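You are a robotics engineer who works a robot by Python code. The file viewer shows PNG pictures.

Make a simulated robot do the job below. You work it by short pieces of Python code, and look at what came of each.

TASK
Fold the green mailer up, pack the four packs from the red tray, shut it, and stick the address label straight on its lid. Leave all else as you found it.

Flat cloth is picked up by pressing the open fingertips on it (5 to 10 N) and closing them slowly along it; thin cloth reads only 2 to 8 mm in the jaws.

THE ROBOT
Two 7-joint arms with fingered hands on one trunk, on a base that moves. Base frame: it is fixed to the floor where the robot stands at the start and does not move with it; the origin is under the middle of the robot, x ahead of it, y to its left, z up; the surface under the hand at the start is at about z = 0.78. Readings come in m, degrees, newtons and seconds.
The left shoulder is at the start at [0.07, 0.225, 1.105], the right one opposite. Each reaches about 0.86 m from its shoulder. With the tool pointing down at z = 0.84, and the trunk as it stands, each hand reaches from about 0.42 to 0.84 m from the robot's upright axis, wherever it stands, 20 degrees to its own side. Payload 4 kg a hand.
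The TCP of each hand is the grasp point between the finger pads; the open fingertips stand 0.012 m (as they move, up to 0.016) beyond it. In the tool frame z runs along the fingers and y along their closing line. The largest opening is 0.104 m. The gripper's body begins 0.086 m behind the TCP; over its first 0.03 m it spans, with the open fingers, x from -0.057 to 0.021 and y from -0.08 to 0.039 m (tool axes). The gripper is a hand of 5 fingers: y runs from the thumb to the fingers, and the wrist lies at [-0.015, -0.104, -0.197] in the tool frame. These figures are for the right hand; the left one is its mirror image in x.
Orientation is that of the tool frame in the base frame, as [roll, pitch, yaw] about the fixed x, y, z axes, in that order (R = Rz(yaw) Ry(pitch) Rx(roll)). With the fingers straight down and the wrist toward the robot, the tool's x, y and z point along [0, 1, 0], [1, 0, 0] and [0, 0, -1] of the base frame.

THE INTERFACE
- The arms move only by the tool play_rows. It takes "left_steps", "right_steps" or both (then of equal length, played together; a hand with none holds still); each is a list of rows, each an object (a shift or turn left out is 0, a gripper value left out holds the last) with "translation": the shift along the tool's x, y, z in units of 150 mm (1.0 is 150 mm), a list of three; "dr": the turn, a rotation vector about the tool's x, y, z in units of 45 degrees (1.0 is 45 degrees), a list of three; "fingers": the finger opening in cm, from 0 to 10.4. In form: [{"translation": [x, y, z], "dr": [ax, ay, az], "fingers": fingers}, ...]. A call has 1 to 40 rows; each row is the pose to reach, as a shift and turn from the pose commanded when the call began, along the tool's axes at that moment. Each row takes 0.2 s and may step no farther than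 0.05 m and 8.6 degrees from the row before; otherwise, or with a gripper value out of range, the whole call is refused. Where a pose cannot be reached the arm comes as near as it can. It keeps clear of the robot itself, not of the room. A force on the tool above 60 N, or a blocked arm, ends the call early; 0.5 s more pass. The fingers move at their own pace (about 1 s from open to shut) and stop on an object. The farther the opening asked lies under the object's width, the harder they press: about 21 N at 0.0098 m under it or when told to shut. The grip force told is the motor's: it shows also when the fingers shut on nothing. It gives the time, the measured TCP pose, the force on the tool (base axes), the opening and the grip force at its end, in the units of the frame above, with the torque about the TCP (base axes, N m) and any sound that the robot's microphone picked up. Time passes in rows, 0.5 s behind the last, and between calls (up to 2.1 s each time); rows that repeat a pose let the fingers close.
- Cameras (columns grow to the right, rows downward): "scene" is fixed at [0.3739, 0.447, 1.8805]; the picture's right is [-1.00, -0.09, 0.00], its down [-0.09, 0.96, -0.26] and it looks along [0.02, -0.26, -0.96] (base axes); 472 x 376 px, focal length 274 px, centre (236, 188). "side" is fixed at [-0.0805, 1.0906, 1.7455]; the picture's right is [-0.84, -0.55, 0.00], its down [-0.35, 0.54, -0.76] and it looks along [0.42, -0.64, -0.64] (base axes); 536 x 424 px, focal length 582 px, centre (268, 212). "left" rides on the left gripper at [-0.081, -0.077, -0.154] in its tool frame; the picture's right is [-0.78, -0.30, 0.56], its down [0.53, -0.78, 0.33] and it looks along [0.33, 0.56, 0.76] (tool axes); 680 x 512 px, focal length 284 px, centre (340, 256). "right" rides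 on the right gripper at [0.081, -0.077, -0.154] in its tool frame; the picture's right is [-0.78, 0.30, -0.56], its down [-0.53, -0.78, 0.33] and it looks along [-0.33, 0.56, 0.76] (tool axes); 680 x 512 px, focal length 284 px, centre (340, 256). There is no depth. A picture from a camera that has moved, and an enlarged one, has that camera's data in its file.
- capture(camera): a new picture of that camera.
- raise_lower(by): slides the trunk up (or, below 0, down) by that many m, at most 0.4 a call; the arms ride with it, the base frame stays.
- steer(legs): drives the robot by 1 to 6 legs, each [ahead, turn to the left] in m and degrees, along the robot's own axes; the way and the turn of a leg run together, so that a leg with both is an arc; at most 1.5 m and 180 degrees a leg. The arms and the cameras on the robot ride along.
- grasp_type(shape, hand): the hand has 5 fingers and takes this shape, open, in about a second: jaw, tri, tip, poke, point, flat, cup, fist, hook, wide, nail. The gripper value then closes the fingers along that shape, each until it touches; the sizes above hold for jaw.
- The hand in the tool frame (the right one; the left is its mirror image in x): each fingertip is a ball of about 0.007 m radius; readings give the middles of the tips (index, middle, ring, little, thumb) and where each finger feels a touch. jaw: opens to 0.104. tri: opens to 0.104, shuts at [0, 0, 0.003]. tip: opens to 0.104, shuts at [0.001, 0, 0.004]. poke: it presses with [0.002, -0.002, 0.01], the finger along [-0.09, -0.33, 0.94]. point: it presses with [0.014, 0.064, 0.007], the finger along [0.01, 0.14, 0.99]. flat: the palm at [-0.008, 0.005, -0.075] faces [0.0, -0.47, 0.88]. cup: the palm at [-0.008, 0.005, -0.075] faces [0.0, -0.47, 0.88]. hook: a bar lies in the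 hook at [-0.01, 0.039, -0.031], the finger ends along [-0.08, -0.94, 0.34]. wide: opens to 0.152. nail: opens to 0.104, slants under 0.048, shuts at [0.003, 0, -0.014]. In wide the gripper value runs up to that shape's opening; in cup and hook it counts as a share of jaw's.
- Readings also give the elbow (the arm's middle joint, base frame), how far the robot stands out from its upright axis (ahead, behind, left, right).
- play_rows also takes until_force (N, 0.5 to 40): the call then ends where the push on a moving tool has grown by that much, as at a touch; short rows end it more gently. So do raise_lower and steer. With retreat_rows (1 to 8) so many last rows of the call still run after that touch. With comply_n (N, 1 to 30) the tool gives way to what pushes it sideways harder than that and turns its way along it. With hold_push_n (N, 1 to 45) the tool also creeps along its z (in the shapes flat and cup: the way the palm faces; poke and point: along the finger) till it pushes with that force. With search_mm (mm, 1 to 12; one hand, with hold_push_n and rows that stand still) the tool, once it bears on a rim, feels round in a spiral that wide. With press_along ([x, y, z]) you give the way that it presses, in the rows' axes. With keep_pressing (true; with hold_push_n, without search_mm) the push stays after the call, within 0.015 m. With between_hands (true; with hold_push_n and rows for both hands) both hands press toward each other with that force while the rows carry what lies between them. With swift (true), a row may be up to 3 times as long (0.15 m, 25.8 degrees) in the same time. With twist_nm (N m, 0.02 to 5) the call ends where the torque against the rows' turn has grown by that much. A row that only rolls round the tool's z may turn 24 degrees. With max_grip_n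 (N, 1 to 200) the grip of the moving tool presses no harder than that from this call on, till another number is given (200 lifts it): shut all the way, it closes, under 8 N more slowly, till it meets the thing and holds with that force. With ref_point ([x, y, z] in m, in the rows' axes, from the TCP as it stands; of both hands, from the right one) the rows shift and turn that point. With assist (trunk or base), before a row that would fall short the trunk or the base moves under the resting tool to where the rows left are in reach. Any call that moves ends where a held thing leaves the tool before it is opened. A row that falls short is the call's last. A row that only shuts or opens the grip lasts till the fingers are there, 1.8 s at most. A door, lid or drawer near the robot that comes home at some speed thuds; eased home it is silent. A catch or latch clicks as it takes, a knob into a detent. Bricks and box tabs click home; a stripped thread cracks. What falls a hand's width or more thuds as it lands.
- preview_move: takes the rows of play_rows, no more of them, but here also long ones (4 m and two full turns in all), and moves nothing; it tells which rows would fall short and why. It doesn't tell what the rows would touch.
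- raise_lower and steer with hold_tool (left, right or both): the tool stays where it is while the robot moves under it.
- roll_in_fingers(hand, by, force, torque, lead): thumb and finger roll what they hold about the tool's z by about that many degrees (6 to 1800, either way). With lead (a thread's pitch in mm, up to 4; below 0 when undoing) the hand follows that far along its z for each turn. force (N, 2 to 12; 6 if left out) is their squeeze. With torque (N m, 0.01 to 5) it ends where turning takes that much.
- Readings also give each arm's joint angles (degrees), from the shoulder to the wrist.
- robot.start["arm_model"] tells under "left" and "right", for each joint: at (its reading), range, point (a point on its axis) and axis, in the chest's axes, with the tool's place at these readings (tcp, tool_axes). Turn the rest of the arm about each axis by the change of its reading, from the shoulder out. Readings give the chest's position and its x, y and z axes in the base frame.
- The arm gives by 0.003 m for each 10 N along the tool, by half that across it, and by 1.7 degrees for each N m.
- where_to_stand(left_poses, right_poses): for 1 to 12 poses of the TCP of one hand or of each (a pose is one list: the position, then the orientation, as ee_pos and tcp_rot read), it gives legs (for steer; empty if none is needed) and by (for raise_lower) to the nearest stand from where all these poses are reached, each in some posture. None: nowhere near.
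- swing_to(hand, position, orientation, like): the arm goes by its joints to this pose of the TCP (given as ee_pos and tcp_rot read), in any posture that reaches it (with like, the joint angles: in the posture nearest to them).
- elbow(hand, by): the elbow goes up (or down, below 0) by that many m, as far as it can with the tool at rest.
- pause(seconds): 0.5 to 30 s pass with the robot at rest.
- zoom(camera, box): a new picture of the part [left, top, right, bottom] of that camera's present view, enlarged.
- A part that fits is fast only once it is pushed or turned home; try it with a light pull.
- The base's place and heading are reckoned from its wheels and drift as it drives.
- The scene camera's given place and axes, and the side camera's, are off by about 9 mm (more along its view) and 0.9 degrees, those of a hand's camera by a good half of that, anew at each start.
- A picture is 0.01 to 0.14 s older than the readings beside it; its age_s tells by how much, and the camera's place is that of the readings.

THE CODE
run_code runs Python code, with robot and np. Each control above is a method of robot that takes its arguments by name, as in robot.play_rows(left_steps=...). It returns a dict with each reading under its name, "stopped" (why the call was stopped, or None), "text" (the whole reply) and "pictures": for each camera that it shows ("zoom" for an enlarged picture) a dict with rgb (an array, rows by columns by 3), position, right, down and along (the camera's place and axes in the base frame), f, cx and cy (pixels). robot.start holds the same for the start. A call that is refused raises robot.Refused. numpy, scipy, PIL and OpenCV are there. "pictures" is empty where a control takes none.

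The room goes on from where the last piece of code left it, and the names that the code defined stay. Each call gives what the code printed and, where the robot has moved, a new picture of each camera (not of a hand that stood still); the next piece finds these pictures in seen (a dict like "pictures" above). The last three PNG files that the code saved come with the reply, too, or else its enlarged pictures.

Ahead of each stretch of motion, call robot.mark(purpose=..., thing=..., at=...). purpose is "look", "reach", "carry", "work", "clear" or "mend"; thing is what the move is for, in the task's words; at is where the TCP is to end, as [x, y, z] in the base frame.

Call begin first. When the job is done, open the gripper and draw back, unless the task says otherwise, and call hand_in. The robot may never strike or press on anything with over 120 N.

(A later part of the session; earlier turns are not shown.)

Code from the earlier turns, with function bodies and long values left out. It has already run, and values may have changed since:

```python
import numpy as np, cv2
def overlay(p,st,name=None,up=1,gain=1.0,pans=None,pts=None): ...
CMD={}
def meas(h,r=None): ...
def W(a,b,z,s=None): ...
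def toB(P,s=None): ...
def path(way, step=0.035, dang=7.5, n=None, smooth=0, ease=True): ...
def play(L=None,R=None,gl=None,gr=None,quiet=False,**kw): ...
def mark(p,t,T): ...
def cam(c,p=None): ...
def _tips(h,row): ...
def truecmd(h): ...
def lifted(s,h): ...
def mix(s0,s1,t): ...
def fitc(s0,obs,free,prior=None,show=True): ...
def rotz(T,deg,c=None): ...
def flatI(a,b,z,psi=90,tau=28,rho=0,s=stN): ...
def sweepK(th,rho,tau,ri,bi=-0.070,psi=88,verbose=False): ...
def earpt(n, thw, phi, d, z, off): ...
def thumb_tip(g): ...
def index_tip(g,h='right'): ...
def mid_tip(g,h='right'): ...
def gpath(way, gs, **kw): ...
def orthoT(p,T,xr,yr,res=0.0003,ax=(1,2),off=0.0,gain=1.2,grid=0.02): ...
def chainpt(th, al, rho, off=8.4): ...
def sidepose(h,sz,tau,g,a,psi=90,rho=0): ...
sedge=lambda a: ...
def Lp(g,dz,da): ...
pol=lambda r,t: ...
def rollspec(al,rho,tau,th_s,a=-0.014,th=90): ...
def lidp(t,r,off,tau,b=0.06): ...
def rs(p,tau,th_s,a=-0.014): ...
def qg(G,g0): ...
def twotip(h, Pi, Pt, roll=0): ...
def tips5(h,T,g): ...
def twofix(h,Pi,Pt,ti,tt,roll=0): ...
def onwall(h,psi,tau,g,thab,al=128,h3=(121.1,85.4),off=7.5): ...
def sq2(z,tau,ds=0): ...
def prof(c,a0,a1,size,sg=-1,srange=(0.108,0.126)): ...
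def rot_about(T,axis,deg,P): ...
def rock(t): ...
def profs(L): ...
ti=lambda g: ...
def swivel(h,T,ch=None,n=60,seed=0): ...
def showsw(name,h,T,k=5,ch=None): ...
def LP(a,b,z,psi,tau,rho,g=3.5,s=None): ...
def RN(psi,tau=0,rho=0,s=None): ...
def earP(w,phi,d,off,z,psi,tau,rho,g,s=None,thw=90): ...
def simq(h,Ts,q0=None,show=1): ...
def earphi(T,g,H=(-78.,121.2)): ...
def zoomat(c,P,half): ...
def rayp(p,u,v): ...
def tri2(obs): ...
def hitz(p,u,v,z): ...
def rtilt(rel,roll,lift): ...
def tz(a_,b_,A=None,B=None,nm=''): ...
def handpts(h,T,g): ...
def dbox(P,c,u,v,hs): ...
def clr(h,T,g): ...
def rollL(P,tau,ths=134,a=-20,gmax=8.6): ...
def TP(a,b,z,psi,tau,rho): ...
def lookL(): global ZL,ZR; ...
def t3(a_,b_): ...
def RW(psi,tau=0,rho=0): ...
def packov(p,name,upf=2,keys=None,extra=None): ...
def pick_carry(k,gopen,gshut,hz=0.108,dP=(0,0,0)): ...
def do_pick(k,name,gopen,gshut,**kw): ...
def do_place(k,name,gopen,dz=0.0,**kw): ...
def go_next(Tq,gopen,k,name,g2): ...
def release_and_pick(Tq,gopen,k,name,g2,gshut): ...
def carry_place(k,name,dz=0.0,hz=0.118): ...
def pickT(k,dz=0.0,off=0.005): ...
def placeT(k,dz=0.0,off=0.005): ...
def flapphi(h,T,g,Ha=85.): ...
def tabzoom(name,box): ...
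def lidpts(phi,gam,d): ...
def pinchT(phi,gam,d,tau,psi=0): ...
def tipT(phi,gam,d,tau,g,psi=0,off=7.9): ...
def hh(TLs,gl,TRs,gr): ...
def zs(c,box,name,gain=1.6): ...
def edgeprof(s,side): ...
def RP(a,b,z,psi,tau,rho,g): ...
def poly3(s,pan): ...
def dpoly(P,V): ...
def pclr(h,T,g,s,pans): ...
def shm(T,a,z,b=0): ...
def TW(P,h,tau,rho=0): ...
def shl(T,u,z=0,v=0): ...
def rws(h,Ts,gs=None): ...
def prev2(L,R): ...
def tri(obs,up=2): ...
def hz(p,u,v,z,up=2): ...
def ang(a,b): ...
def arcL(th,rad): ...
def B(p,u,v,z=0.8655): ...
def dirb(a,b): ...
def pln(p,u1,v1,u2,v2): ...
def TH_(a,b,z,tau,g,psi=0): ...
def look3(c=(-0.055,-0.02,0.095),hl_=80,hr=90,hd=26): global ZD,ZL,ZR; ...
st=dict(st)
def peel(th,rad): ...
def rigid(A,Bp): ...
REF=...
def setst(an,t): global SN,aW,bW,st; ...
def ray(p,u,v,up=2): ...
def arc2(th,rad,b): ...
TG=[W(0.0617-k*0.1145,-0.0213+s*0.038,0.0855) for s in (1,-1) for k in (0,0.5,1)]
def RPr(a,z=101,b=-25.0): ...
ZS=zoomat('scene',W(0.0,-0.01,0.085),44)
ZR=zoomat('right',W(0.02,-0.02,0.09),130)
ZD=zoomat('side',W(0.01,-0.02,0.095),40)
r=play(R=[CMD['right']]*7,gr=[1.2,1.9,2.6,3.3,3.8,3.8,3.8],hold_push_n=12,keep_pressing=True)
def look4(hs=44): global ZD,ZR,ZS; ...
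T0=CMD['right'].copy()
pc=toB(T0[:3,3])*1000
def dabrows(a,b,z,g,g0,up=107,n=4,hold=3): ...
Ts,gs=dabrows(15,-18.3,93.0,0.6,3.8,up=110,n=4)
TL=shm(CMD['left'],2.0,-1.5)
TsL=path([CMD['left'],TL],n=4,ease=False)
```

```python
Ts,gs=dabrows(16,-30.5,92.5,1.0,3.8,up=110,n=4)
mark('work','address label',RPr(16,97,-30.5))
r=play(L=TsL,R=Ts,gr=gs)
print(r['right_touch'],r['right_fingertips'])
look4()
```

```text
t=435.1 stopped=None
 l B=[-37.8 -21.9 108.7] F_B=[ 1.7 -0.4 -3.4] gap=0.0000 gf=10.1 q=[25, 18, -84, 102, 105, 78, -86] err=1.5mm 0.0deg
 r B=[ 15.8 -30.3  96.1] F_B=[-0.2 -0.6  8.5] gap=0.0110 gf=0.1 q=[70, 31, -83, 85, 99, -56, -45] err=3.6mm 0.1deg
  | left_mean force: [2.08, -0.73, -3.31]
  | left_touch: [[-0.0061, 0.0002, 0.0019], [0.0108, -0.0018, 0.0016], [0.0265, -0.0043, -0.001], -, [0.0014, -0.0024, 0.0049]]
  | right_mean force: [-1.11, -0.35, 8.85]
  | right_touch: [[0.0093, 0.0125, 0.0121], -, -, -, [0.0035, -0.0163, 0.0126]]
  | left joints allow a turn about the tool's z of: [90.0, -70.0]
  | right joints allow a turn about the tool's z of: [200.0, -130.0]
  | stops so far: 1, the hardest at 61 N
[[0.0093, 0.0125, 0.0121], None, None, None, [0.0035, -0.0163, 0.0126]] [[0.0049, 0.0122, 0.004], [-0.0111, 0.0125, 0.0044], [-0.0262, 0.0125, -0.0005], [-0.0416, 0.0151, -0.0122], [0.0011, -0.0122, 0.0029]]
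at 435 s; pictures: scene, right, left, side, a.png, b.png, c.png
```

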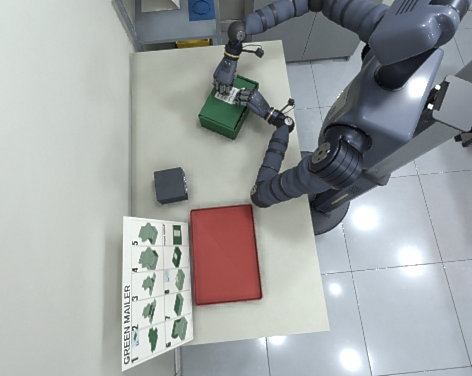

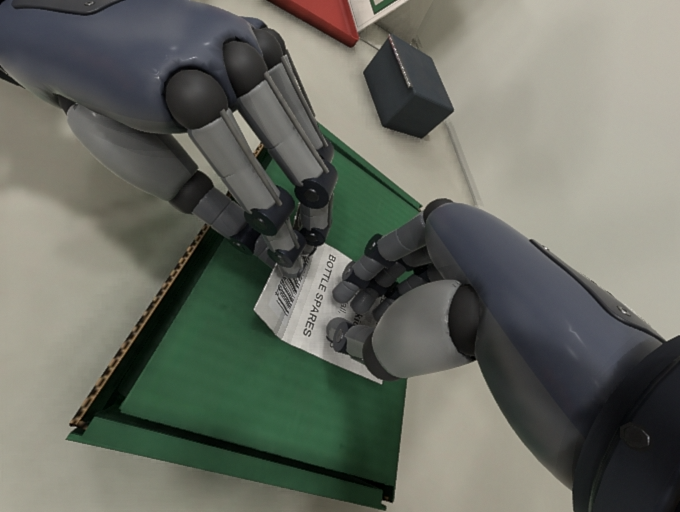

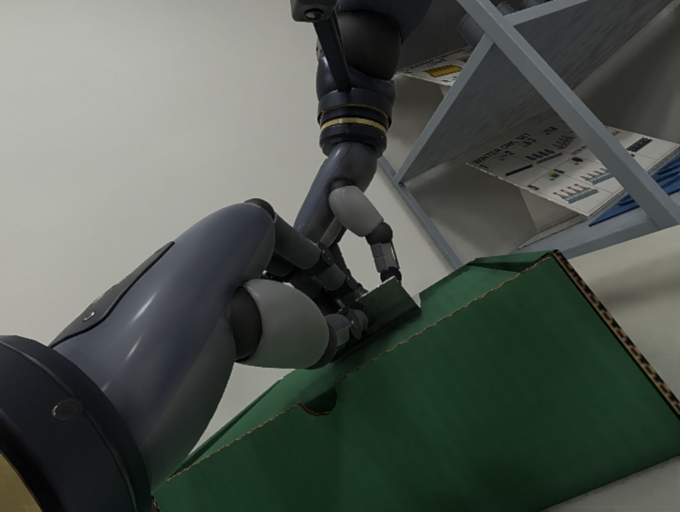

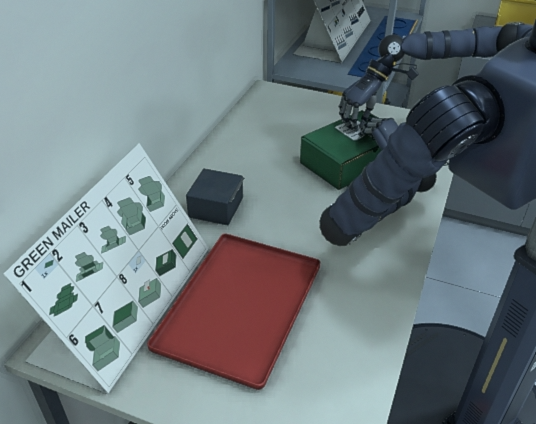

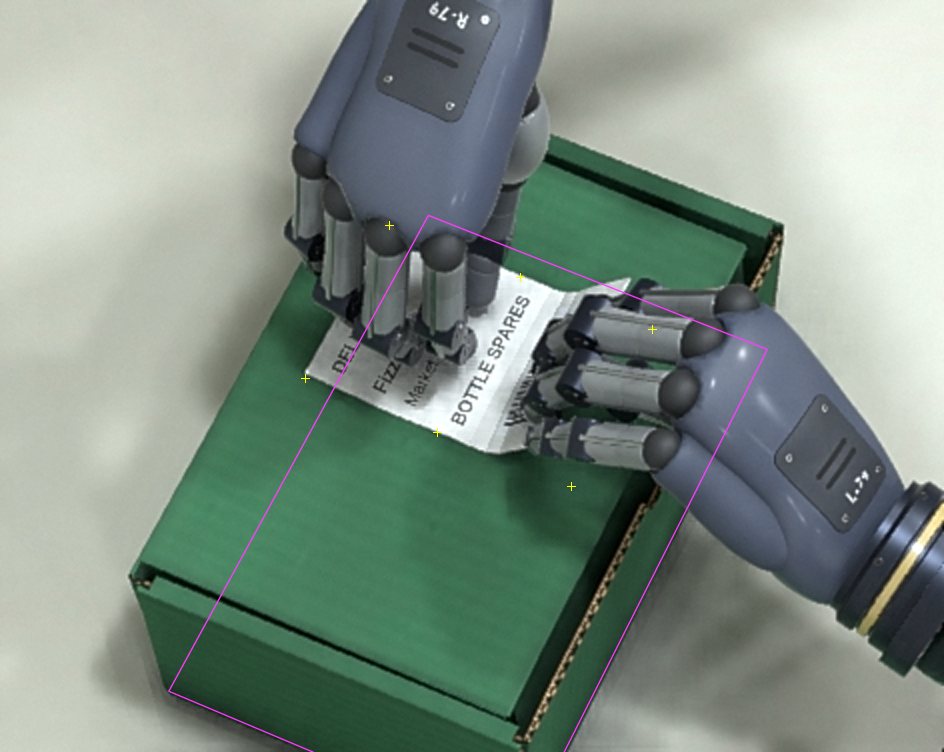

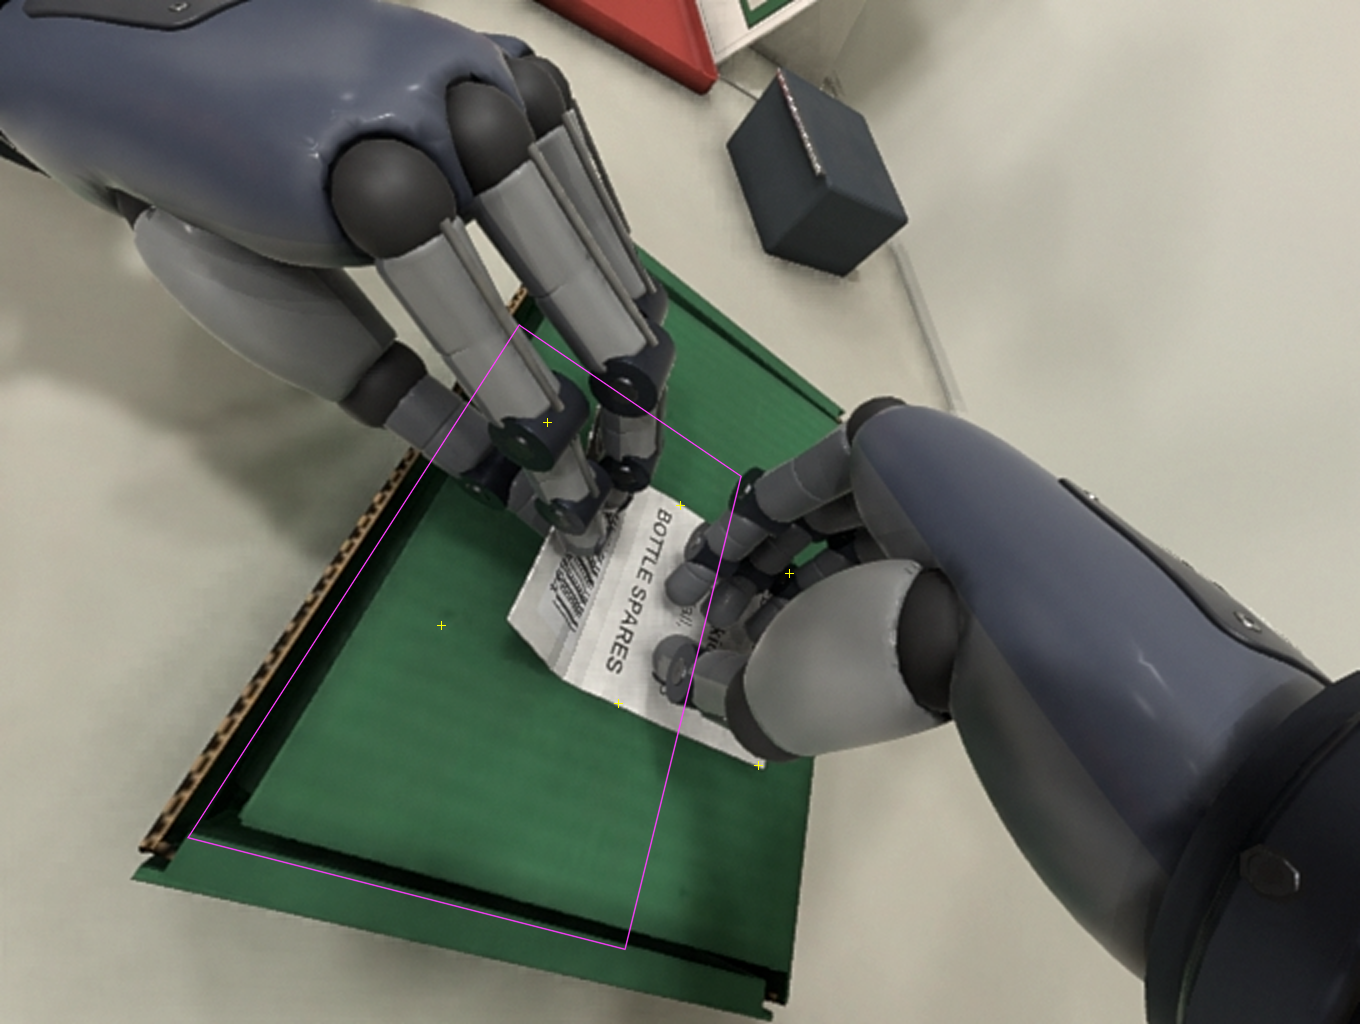

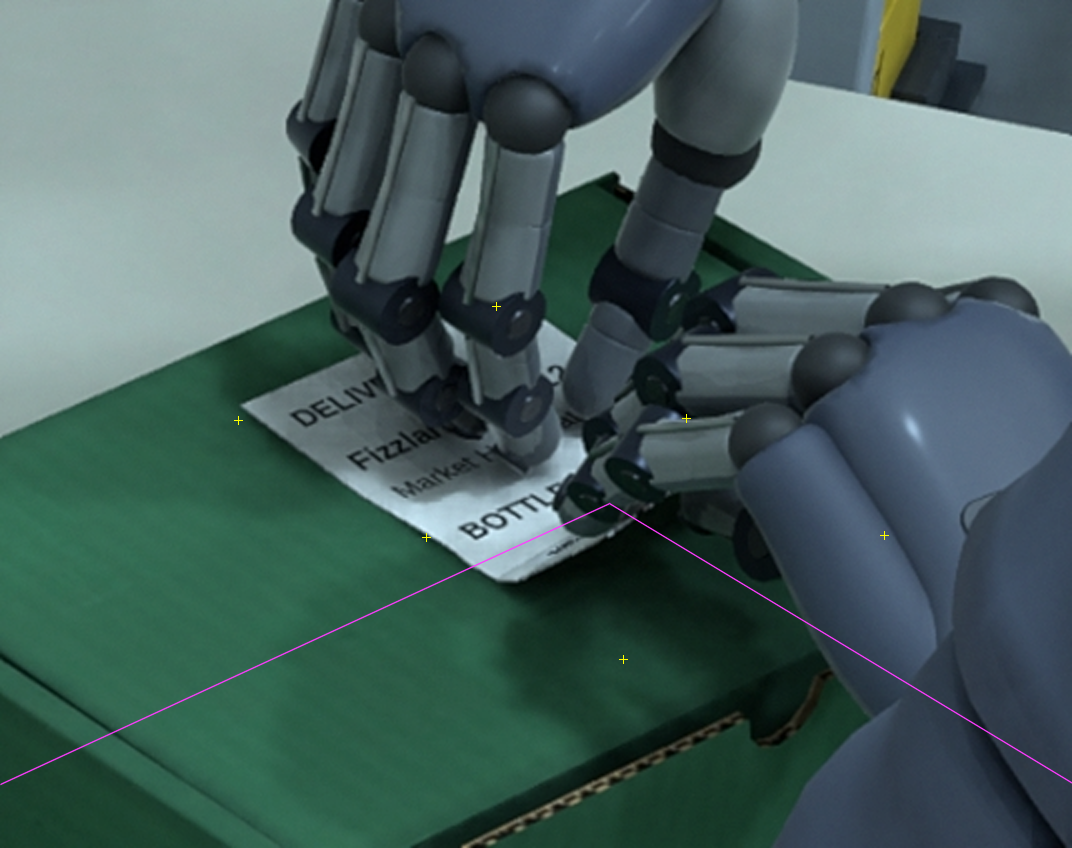

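```python
ZD=zoomat('side',W(0.02,0.005,0.09),22); overlay(ZD,st,'a.png',up=2,gain=1.6,pans=['base'],pts=TG)
ZR=zoomat('right',W(0.01,-0.055,0.088),110); overlay(ZR,st,'b.png',up=2,gain=1.4,pans=['base'],pts=TG)
ZL=zoomat('left',W(-0.03,-0.035,0.095),70); overlay(ZL,st,'c.png',up=2,gain=2.5,pans=['base'],pts=TG)
```

```text
at 435 s; pictures: a.png, b.png, c.png
```

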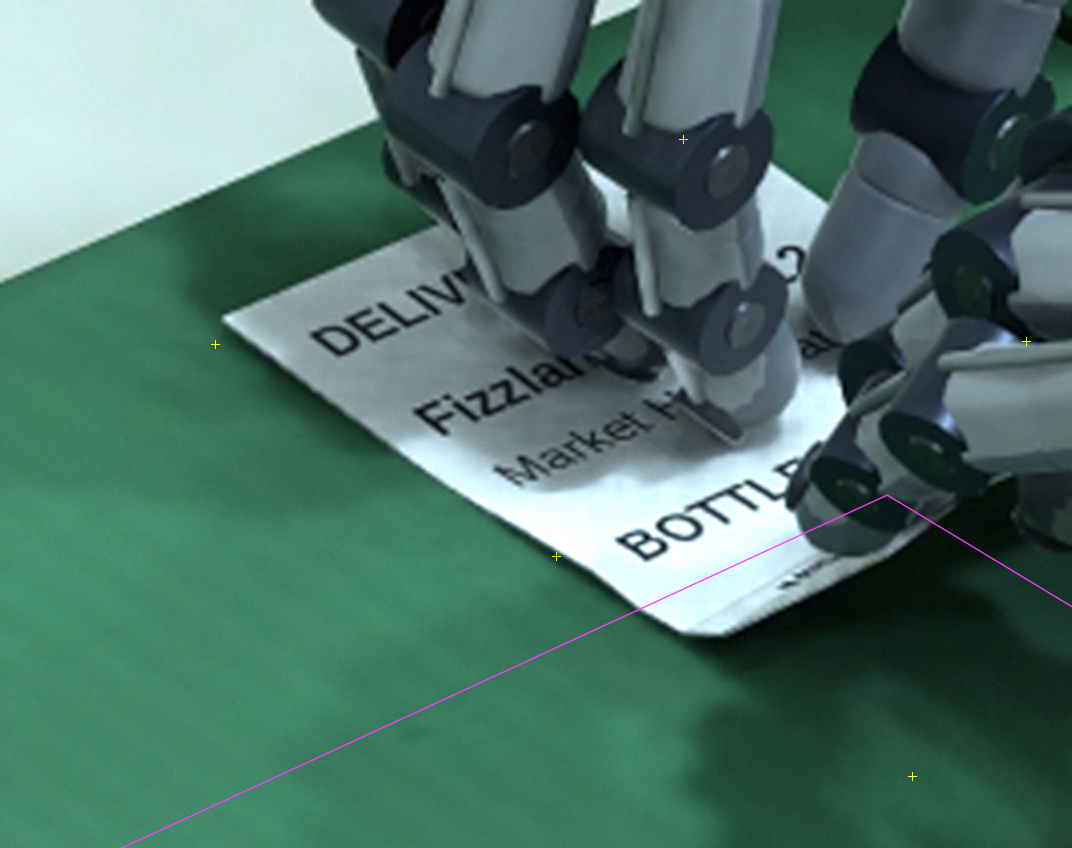

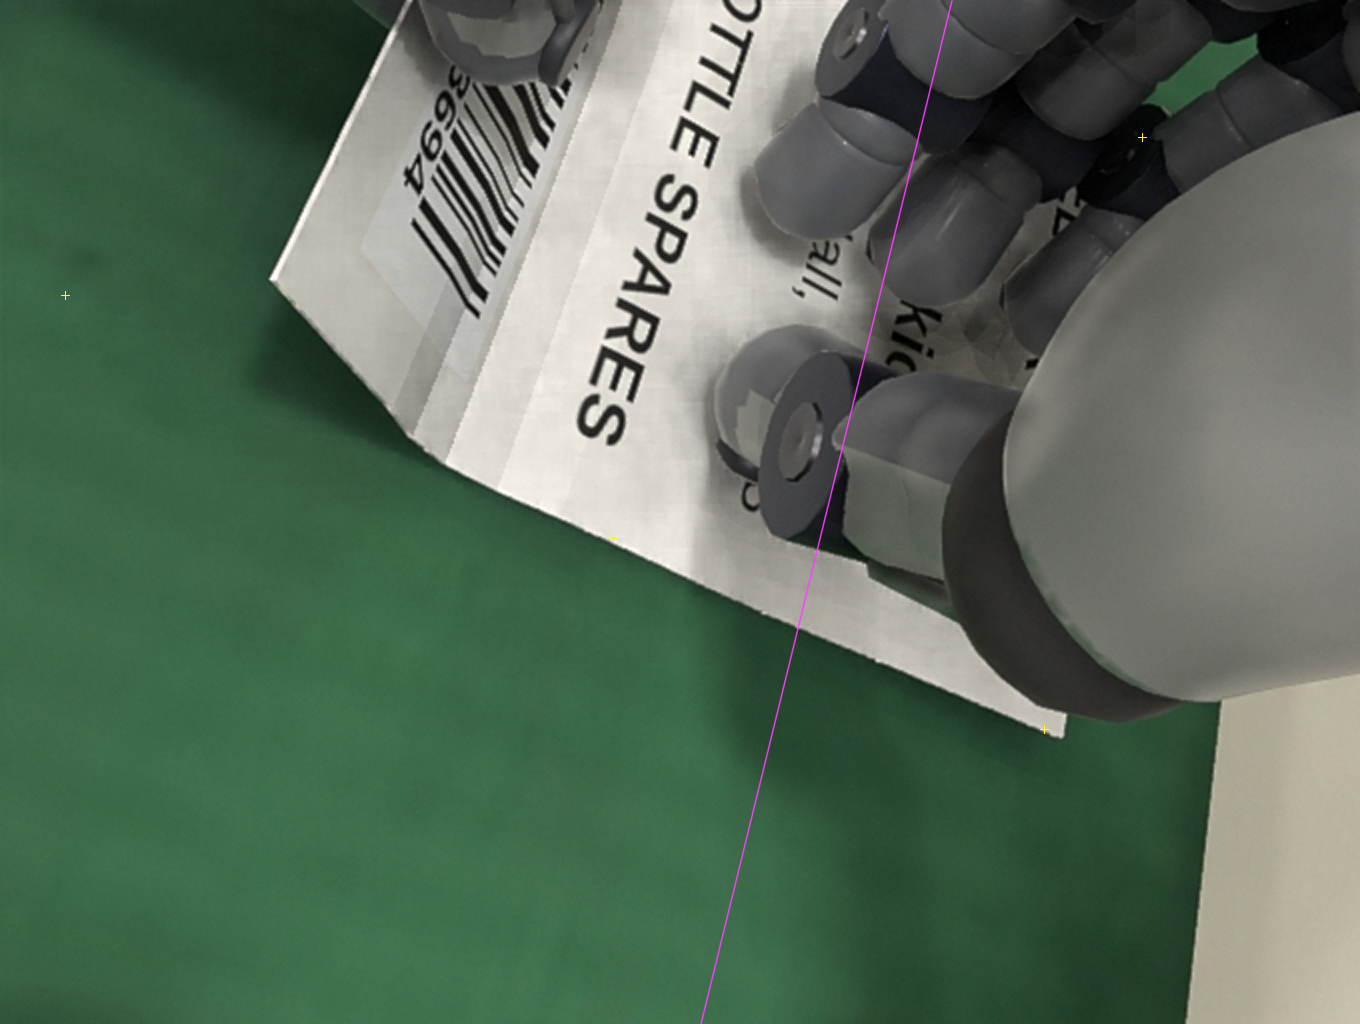

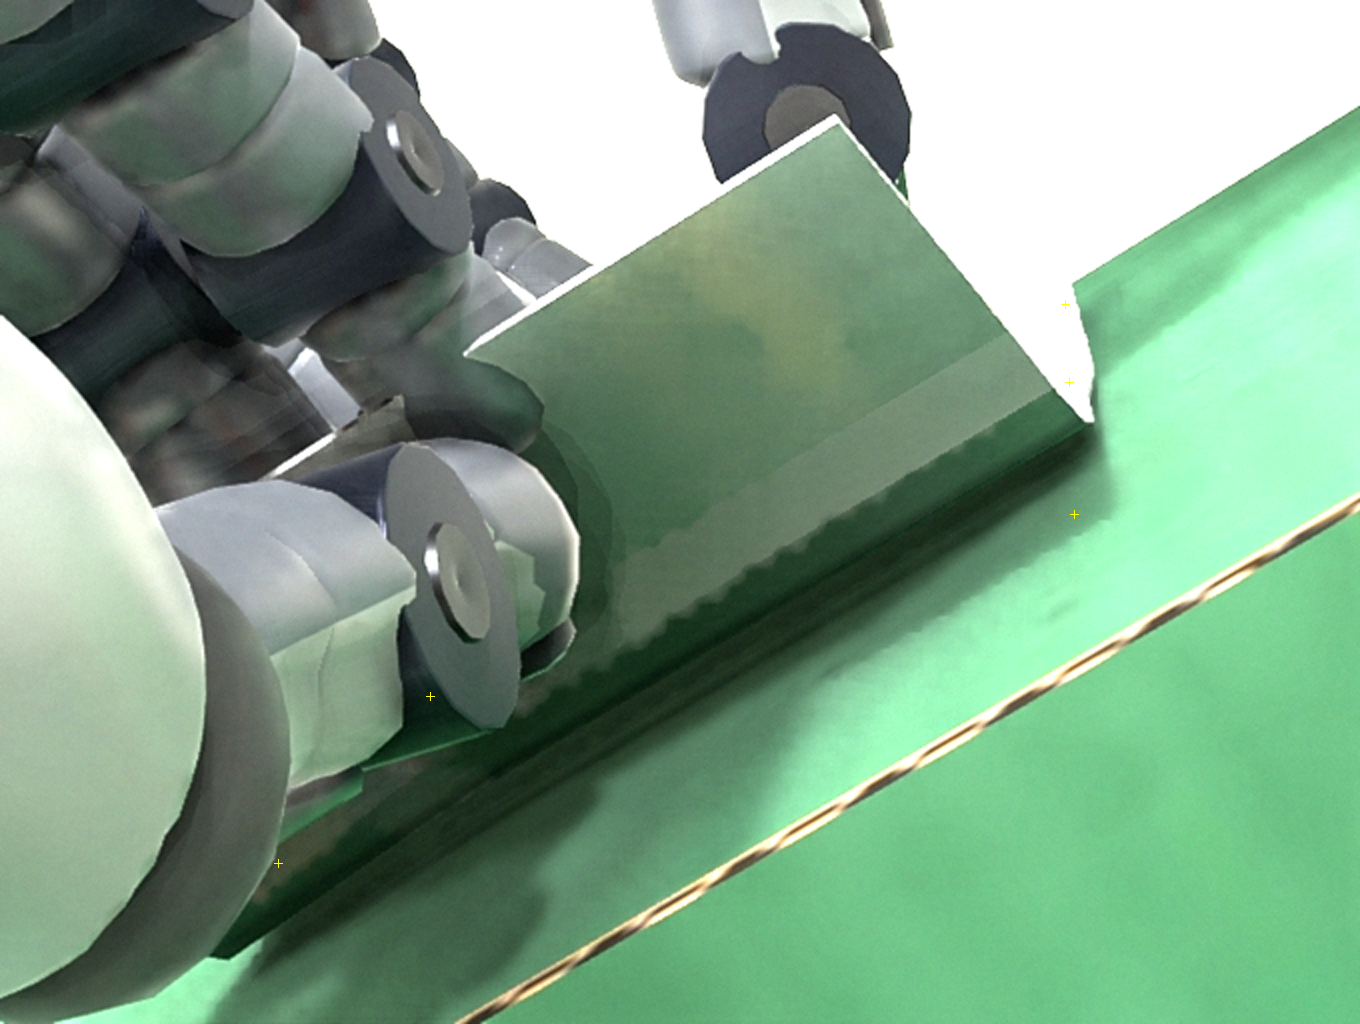

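```python
TL0=CMD['left'].copy()
mark('clear','address label',shm(TL0,-45,10))
r=play(L=[TL0,TL0,TL0,shm(TL0,0,1),shm(TL0,0,2)],gl=0.9)
print(r['left_touch'],r['left_fingertips'],r['left_contact_force'])
ZL=zoomat('left',W(-0.03,-0.035,0.095),90); overlay(ZL,st,'a.png',up=2,gain=2.2,pans=['base'],pts=TG)
ZR=cam('right'); overlay(ZR,st,'b.png',up=2,gain=1.2,pans=['base'],pts=TG)
ZD=zoomat('side',W(0.01,-0.02,0.095),40); overlay(ZD,st,'c.png',up=2,gain=1.3,pans=['base'],pts=TG)
```

```text
t=438.2 stopped=None
 l B=[-36.8 -23.7 111.5] F_B=[ 0.6 -0.2 -1.4] gap=0.0090 gf=0.0 q=[25, 18, -84, 102, 105, 78, -86] err=2.0mm 0.2deg
 r B=[ 15.6 -29.8  95.8] F_B=[-0.5  0.   7.5] gap=0.0093 gf=0.0 q=[70, 31, -84, 85, 99, -56, -45] err=3.4mm 0.1deg
  | left_touch: [-, -, -, -, [0.0014, -0.0069, 0.0058]]
  | right_touch: [-, -, -, -, [0.0037, -0.0162, 0.0119]]
  | left joints allow a turn about the tool's z of: [90.0, -70.0]
  | stops so far: 1, the hardest at 61 N
[None, None, None, None, [0.0014, -0.0069, 0.0058]] [[-0.0068, 0.0121, 0.004], [0.01, 0.0119, 0.0039], [0.0285, 0.0109, -0.0005], [0.0429, 0.0137, -0.012], [-0.0006, -0.0138, 0.0031]] [0.5, -0.4, -1.4]
at 438 s; pictures: scene, left, side, a.png, b.png, c.png
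```

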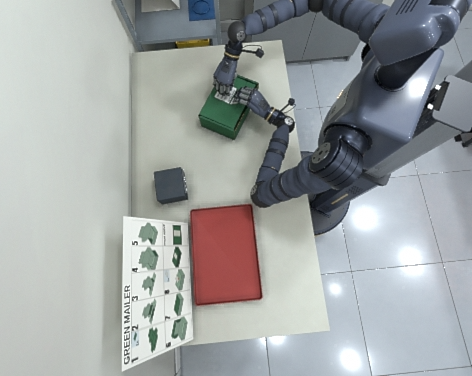

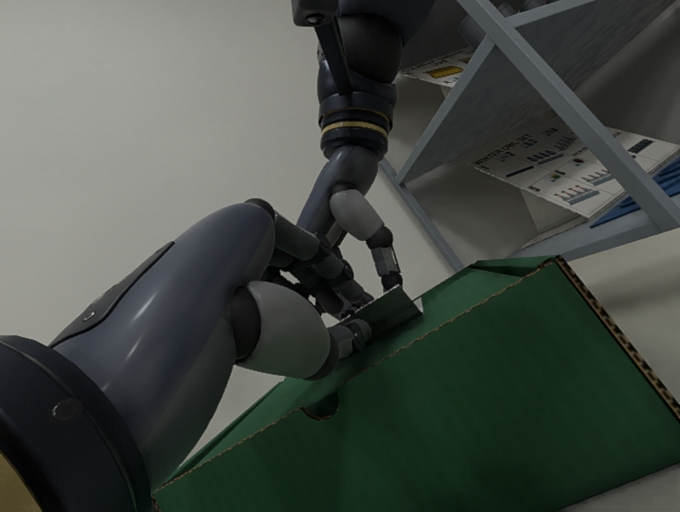

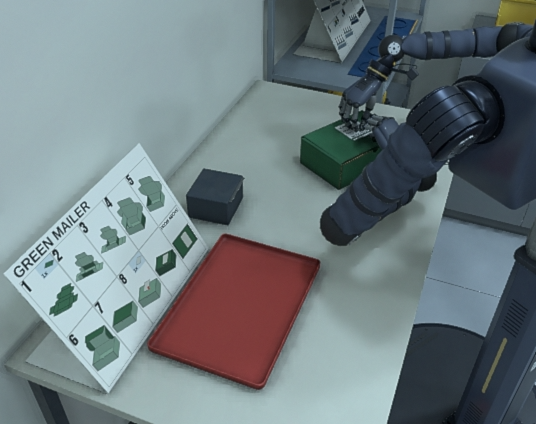

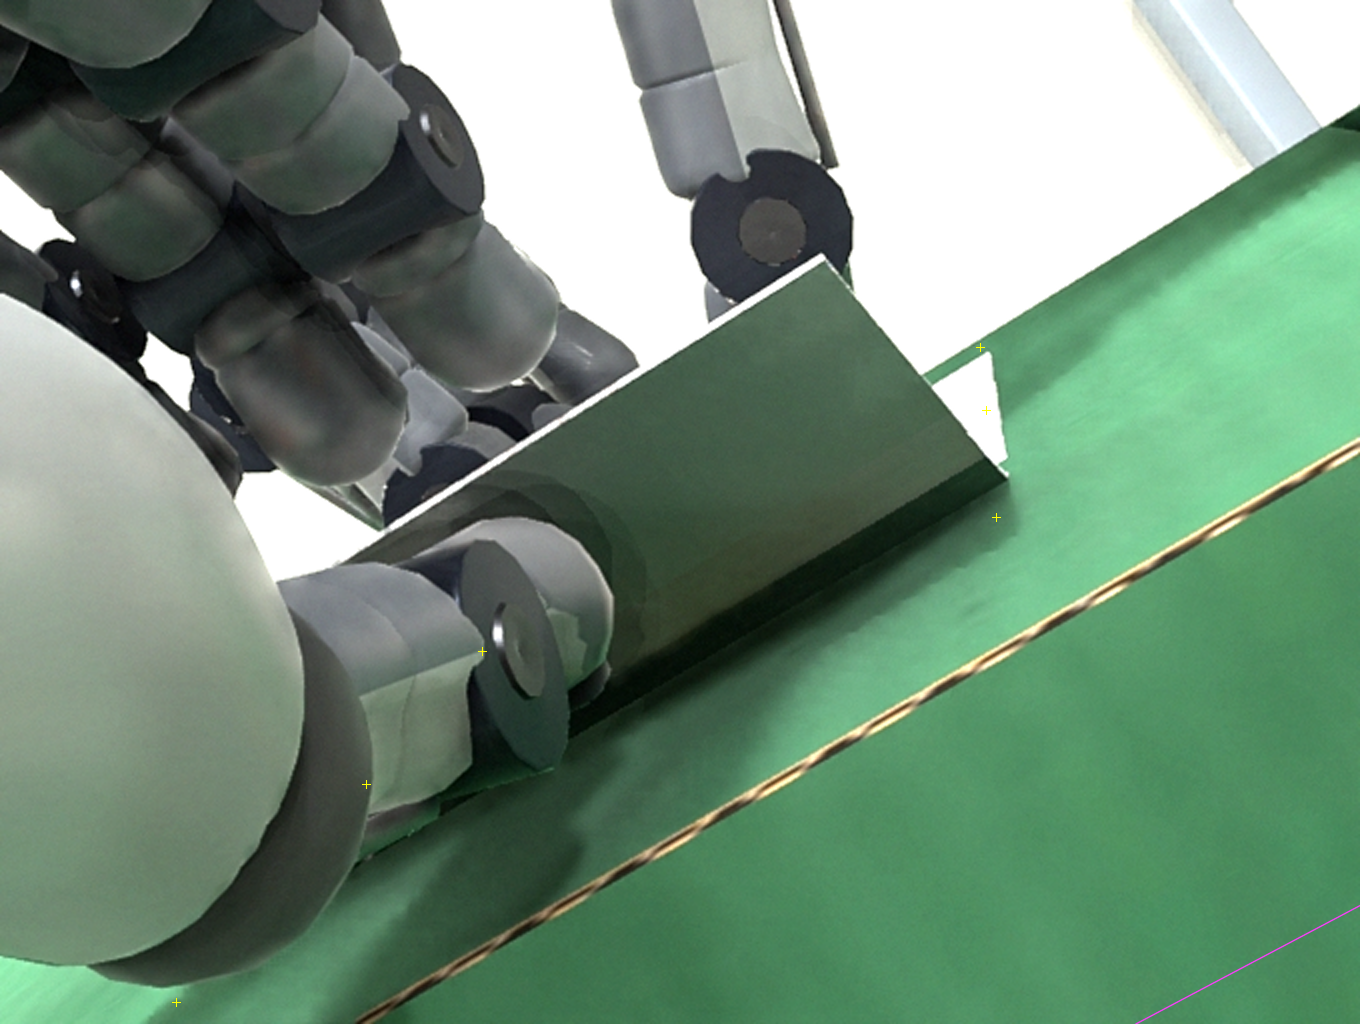

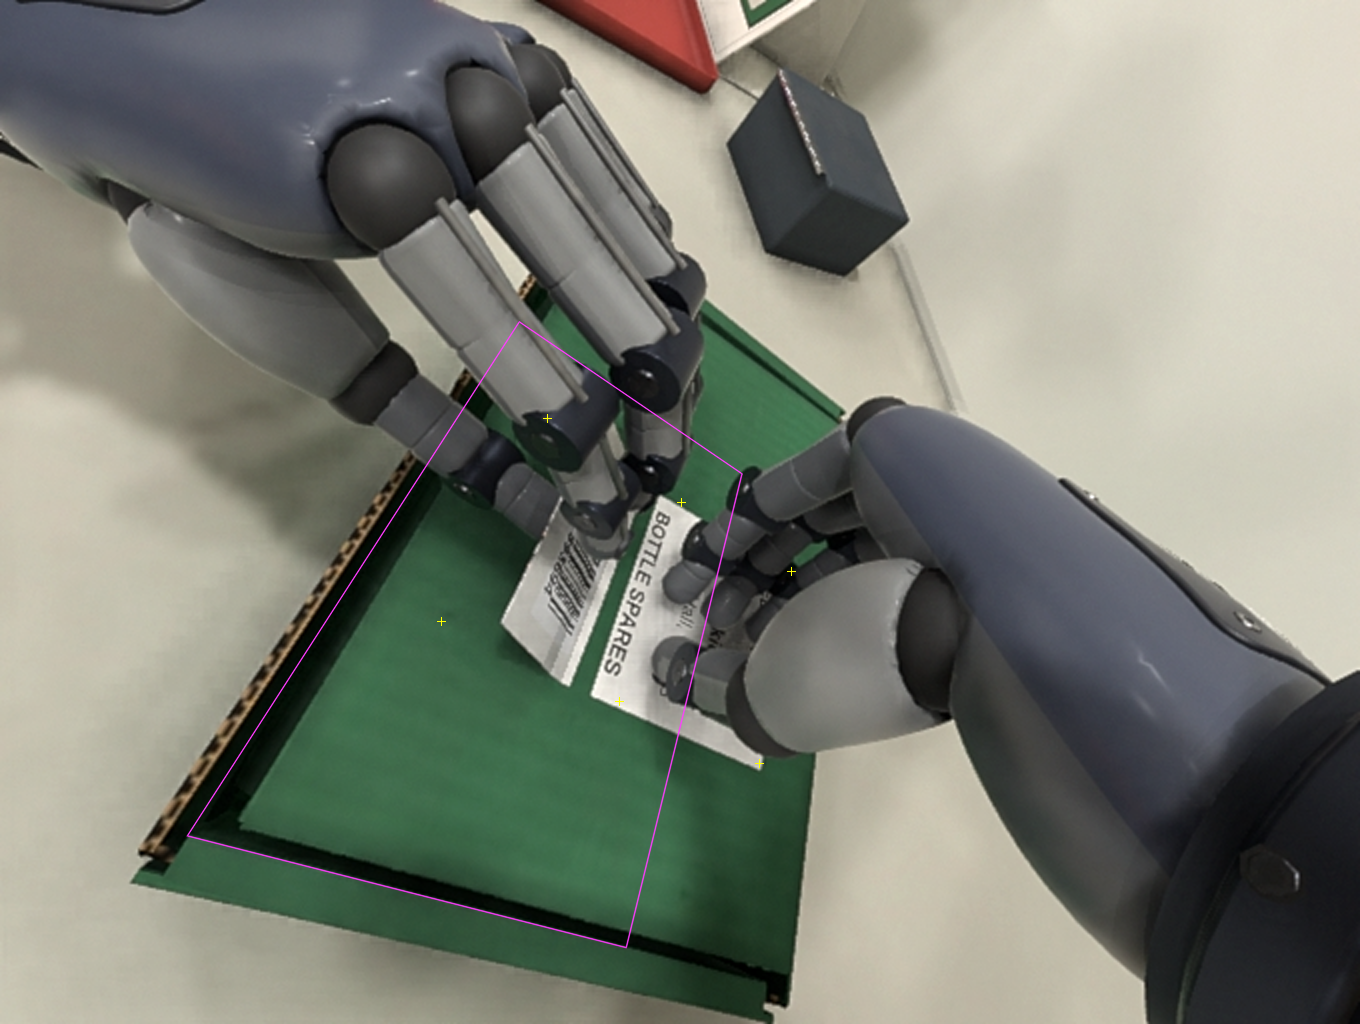

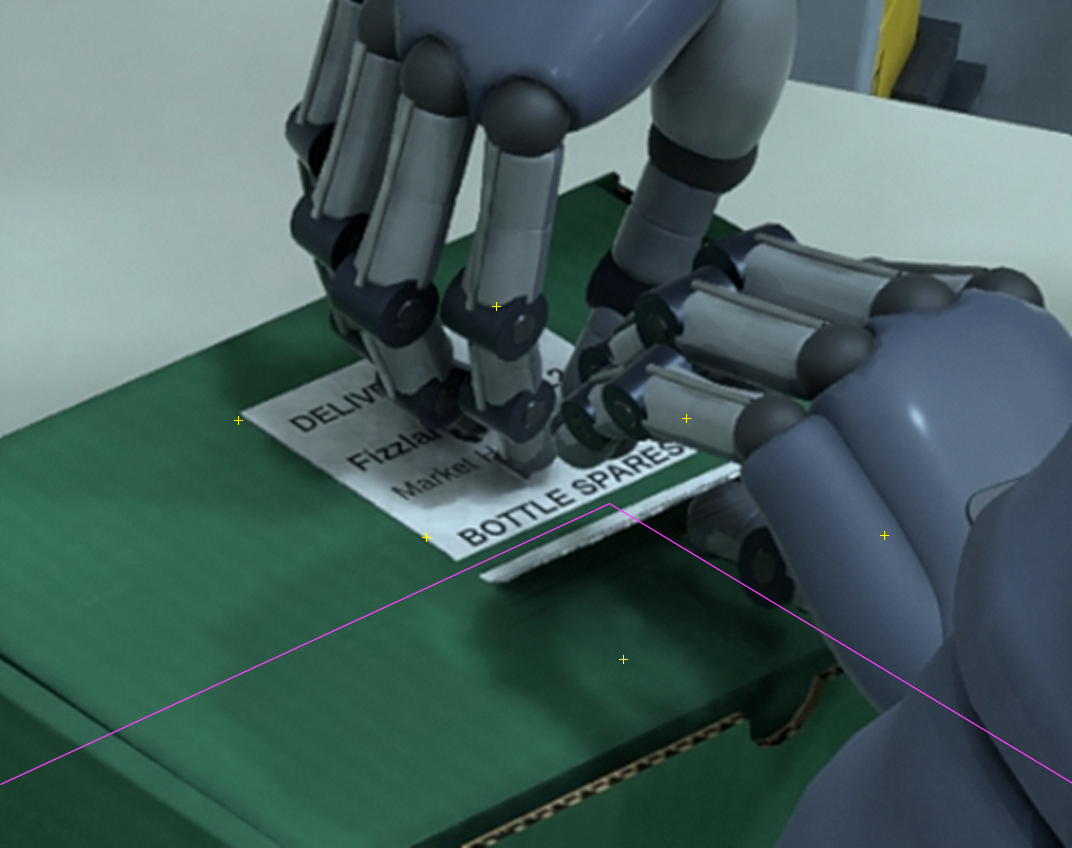

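```python
T0=CMD['left'].copy()
Ts=[shm(T0,-a_,z_) for a_,z_ in [(2,0),(5,0),(8,0.3),(11,0.6),(14,1),(17,1.5),(20,2),(24,3),(30,5),(38,9)]]
mark('clear','address label',Ts[-1])
r=play(L=Ts,gl=0.9)
print(r['left_touch'],r['left_contact_force'])
look4()
```

```text
t=440.8 stopped=None
 l B=[-78.  -24.1 120.6] F_B=[0.8 0.6 1.2] gap=0.0094 gf=0.0 q=[21, 19, -86, 108, 102, 81, -90] err=2.1mm 0.1deg
 r B=[ 15.2 -30.4  94.6] F_B=[-0.6 -1.   7. ] gap=0.0082 gf=1.4 q=[70, 31, -83, 85, 99, -55, -46] err=2.3mm 0.2deg
  | right_touch: [[0.008, 0.0095, 0.0119], [-0.0141, 0.008, 0.0105], -, -, [0.0045, -0.0118, 0.0107]]
  | left joints allow a turn about the tool's z of: [90.0, -70.0]
  | stops so far: 1, the hardest at 61 N
Traceback (most recent call last):
  File "code264", line 5, in <module>
    print(r['left_touch'],r['left_contact_force'])
          ~^^^^^^^^^^^^^^
KeyError: 'left_touch'
at 441 s; pictures: scene, left, side
```

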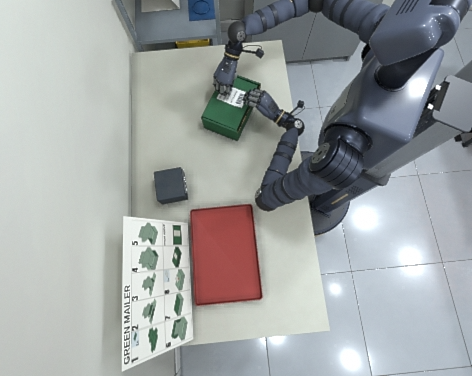

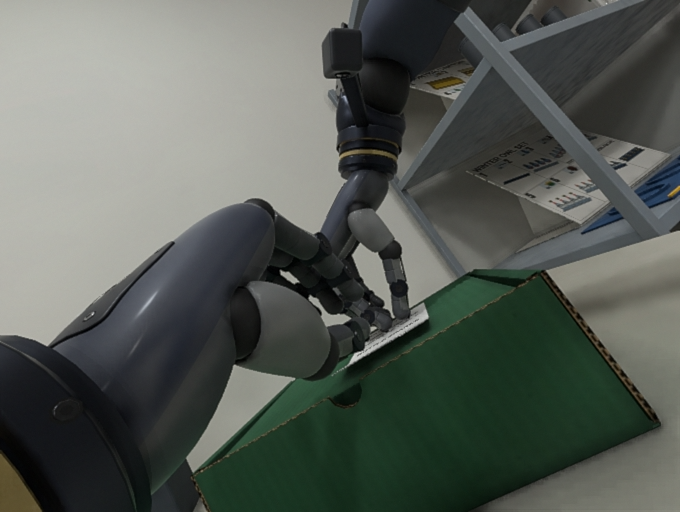

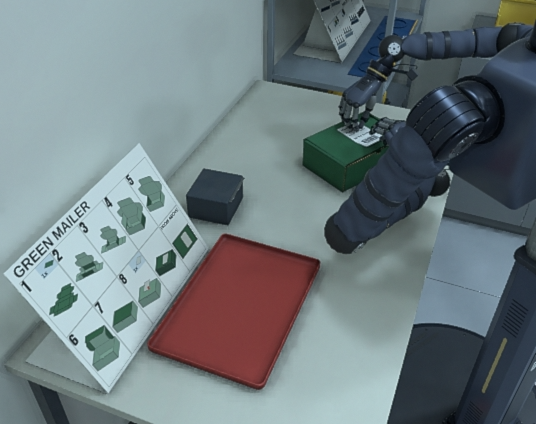

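```python
look4(48)
```

```text
at 441 s; pictures: a.png, b.png, c.png
```

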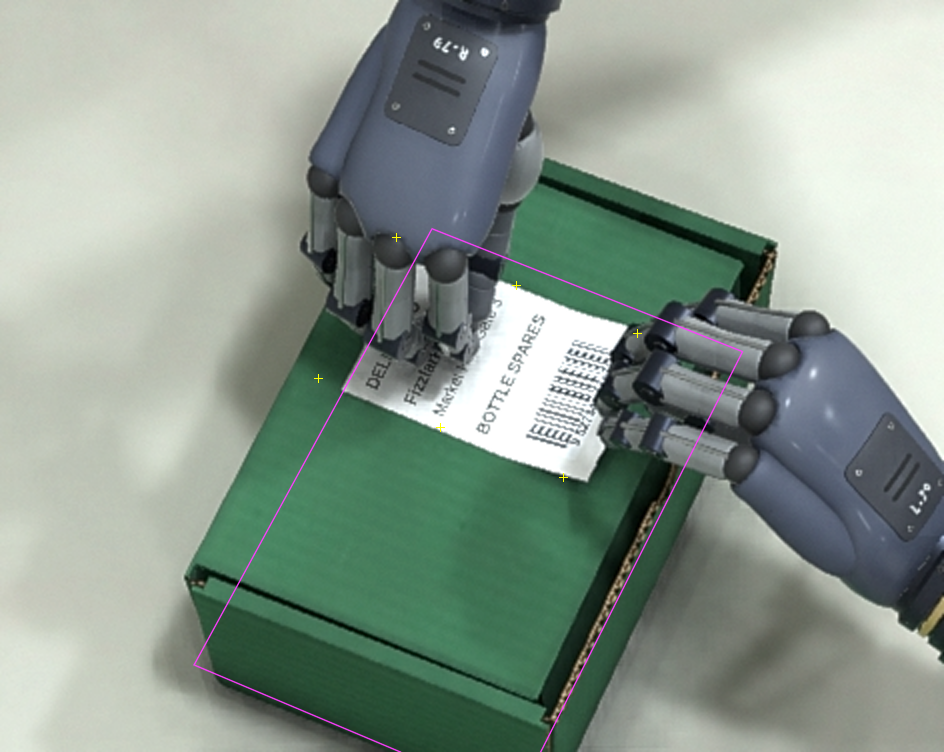

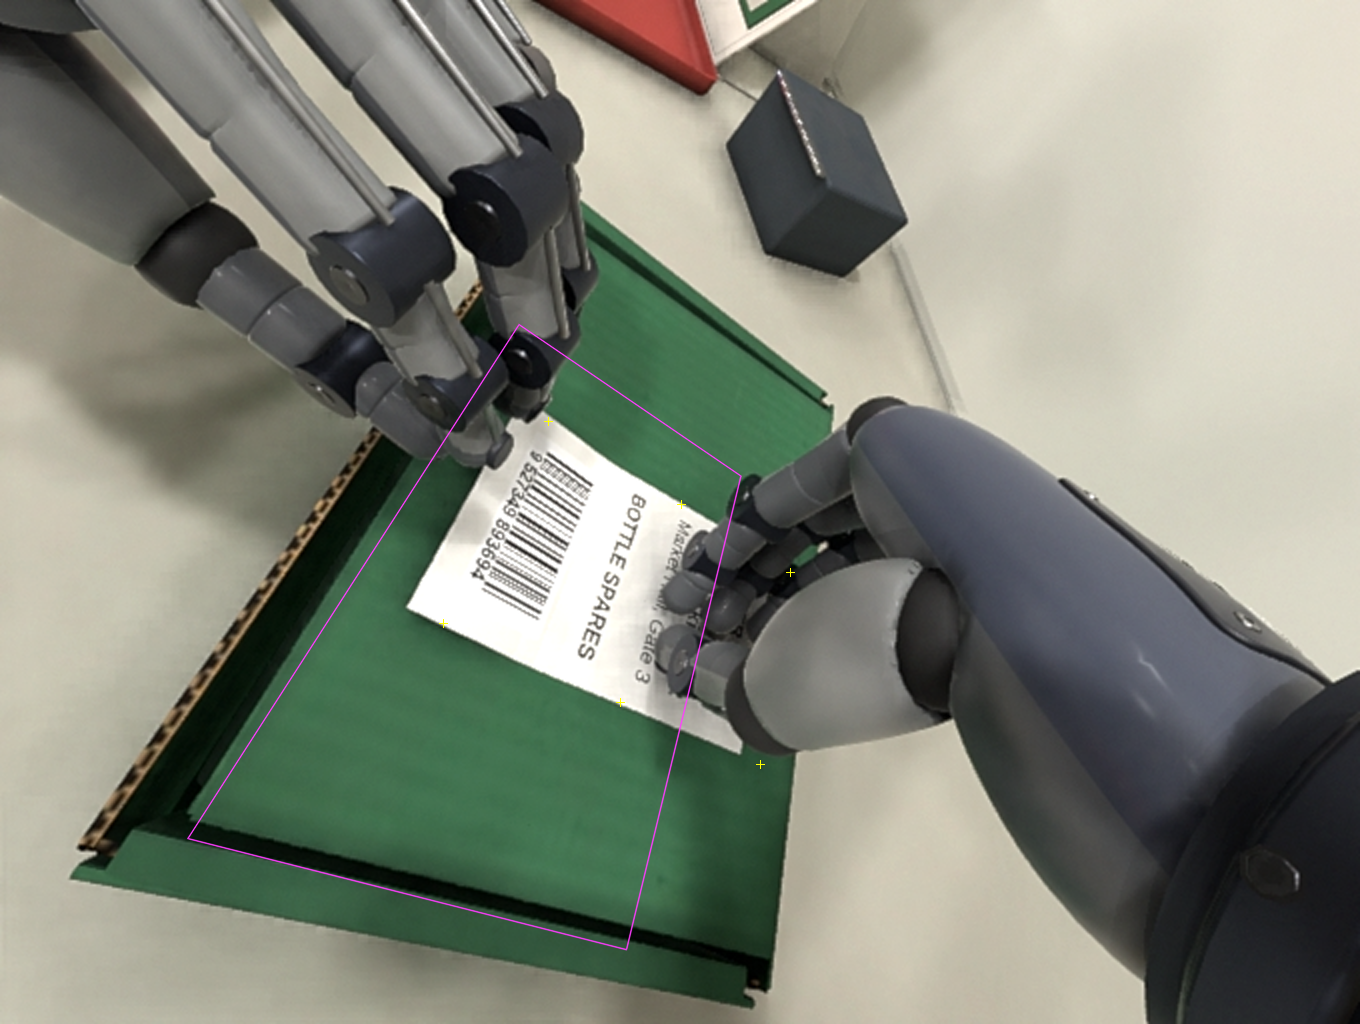

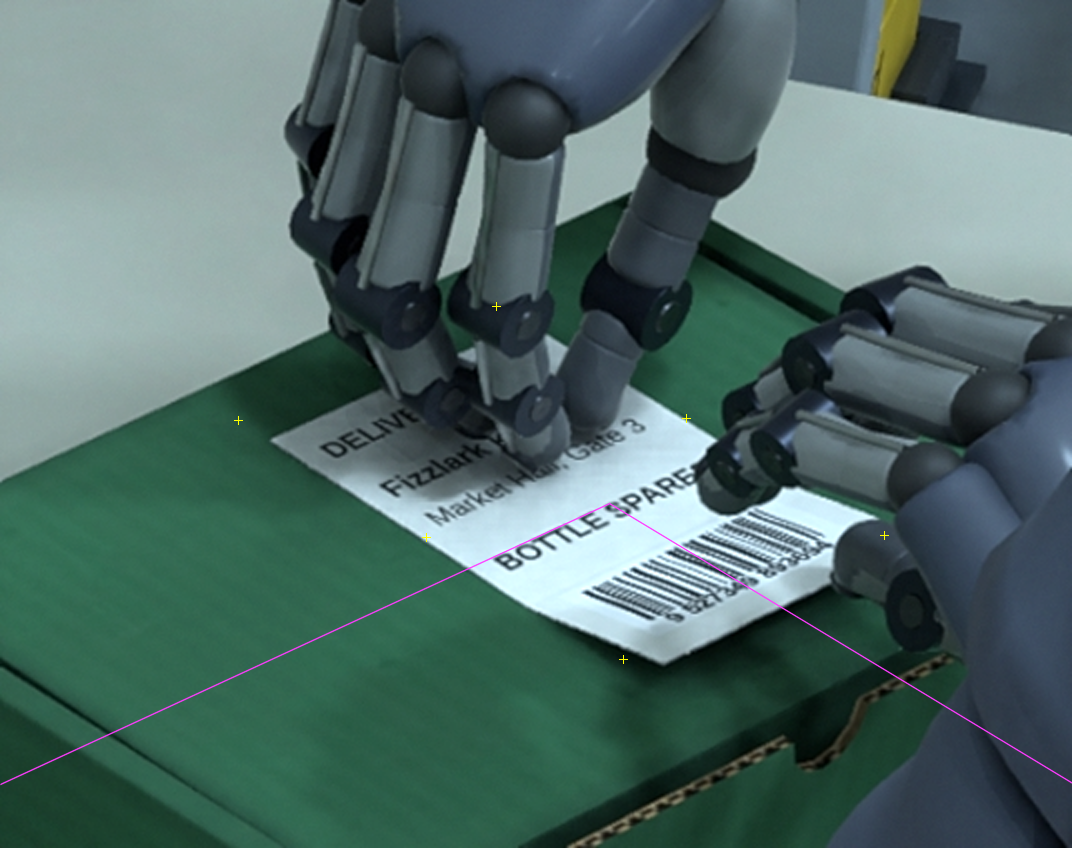

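```python
now={k:B(ZS,u,v,0.8655)[:2] for k,(u,v) in {'FL':(550,721),'BLo':(185,579),'lidBL':(195,563),'lidFL':(540,699),'FR':(777,246)}.items()}
REF['FR']=(-80.3,-124.0)
an,t,res=rigid([REF[k] for k in now],[now[k] for k in now]); print(an,t,res)
setst(an,t); print(st['x'],st['y'],st['yaw'])
for nm,o in (('farL',[(ZS,341,388),(ZD,270,440)]),('nearL',[(ZS,587,482),(ZD,666,664)])):
    X,e=tri(o); print(nm,np.round(toB(X)*1000,1),e)
for (u,v) in [(741,754),(620,704),(530,664),(407,607),(712,520),(600,455)]: print((u,v),np.round(B(ZR,u,v,0.865),1))
for (u,v) in [(341,388),(420,420),(500,455),(500,280),(560,305)]: print((u,v),np.round(B(ZS,u,v,0.865),1))
for (u,v) in [(833,408),(795,755),(770,985),(188,812),(745,950)]: print('lid',(u,v),np.round(B(ZR,u,v,0.865),1))
print(np.round(toB(meas('right')[:3,3])*1000,1),np.round(toB(meas('left')[:3,3])*1000,1))
```

```text
1.0270991287578346 [-11.691   1.413] [[ 0.1  1. ]
 [-0.  -0.6]
 [-0.5  0.6]
 [ 0.4 -0.7]
 [ 0.  -0.3]]
0.46287153461330866 -0.19005008547549623 -17.9942704998898
farL [62.8 15.2 86.5] [0.1, 0.1]
nearL [-52.2  16.8  90.6] [0.2, 0.2]
(741, 754) [ 63.8 -61.1  85. ]
(620, 704) [ 15.1 -61.3  85. ]
(530, 664) [-15.8 -60.7  85. ]
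(407, 607) [-52.3 -59.5  85. ]
(712, 520) [31.3 16.6 85. ]
(600, 455) [-19.7  15.4  85. ]
(341, 388) [63.2 14.2 85. ]
(420, 420) [26.  14.9 85. ]
(500, 455) [-12.   16.7  85. ]
(500, 280) [ 22.6 -61.   85. ]
(560, 305) [ -6. -60.  85.]
lid (833, 408) [ 86.6 120.5  85. ]
lid (795, 755) [ 87.9 -54.2  85. ]
lid (770, 985) [  88.5 -119.7   85. ]
lid (188, 812) [ -70.1 -113.    85. ]
lid (745, 950) [  77.2 -112.9   85. ]
[ 26.3 -32.3  94.6] [-66.7 -24.3 120.6]
at 441 s; pictures: none, as the robot has not moved
```

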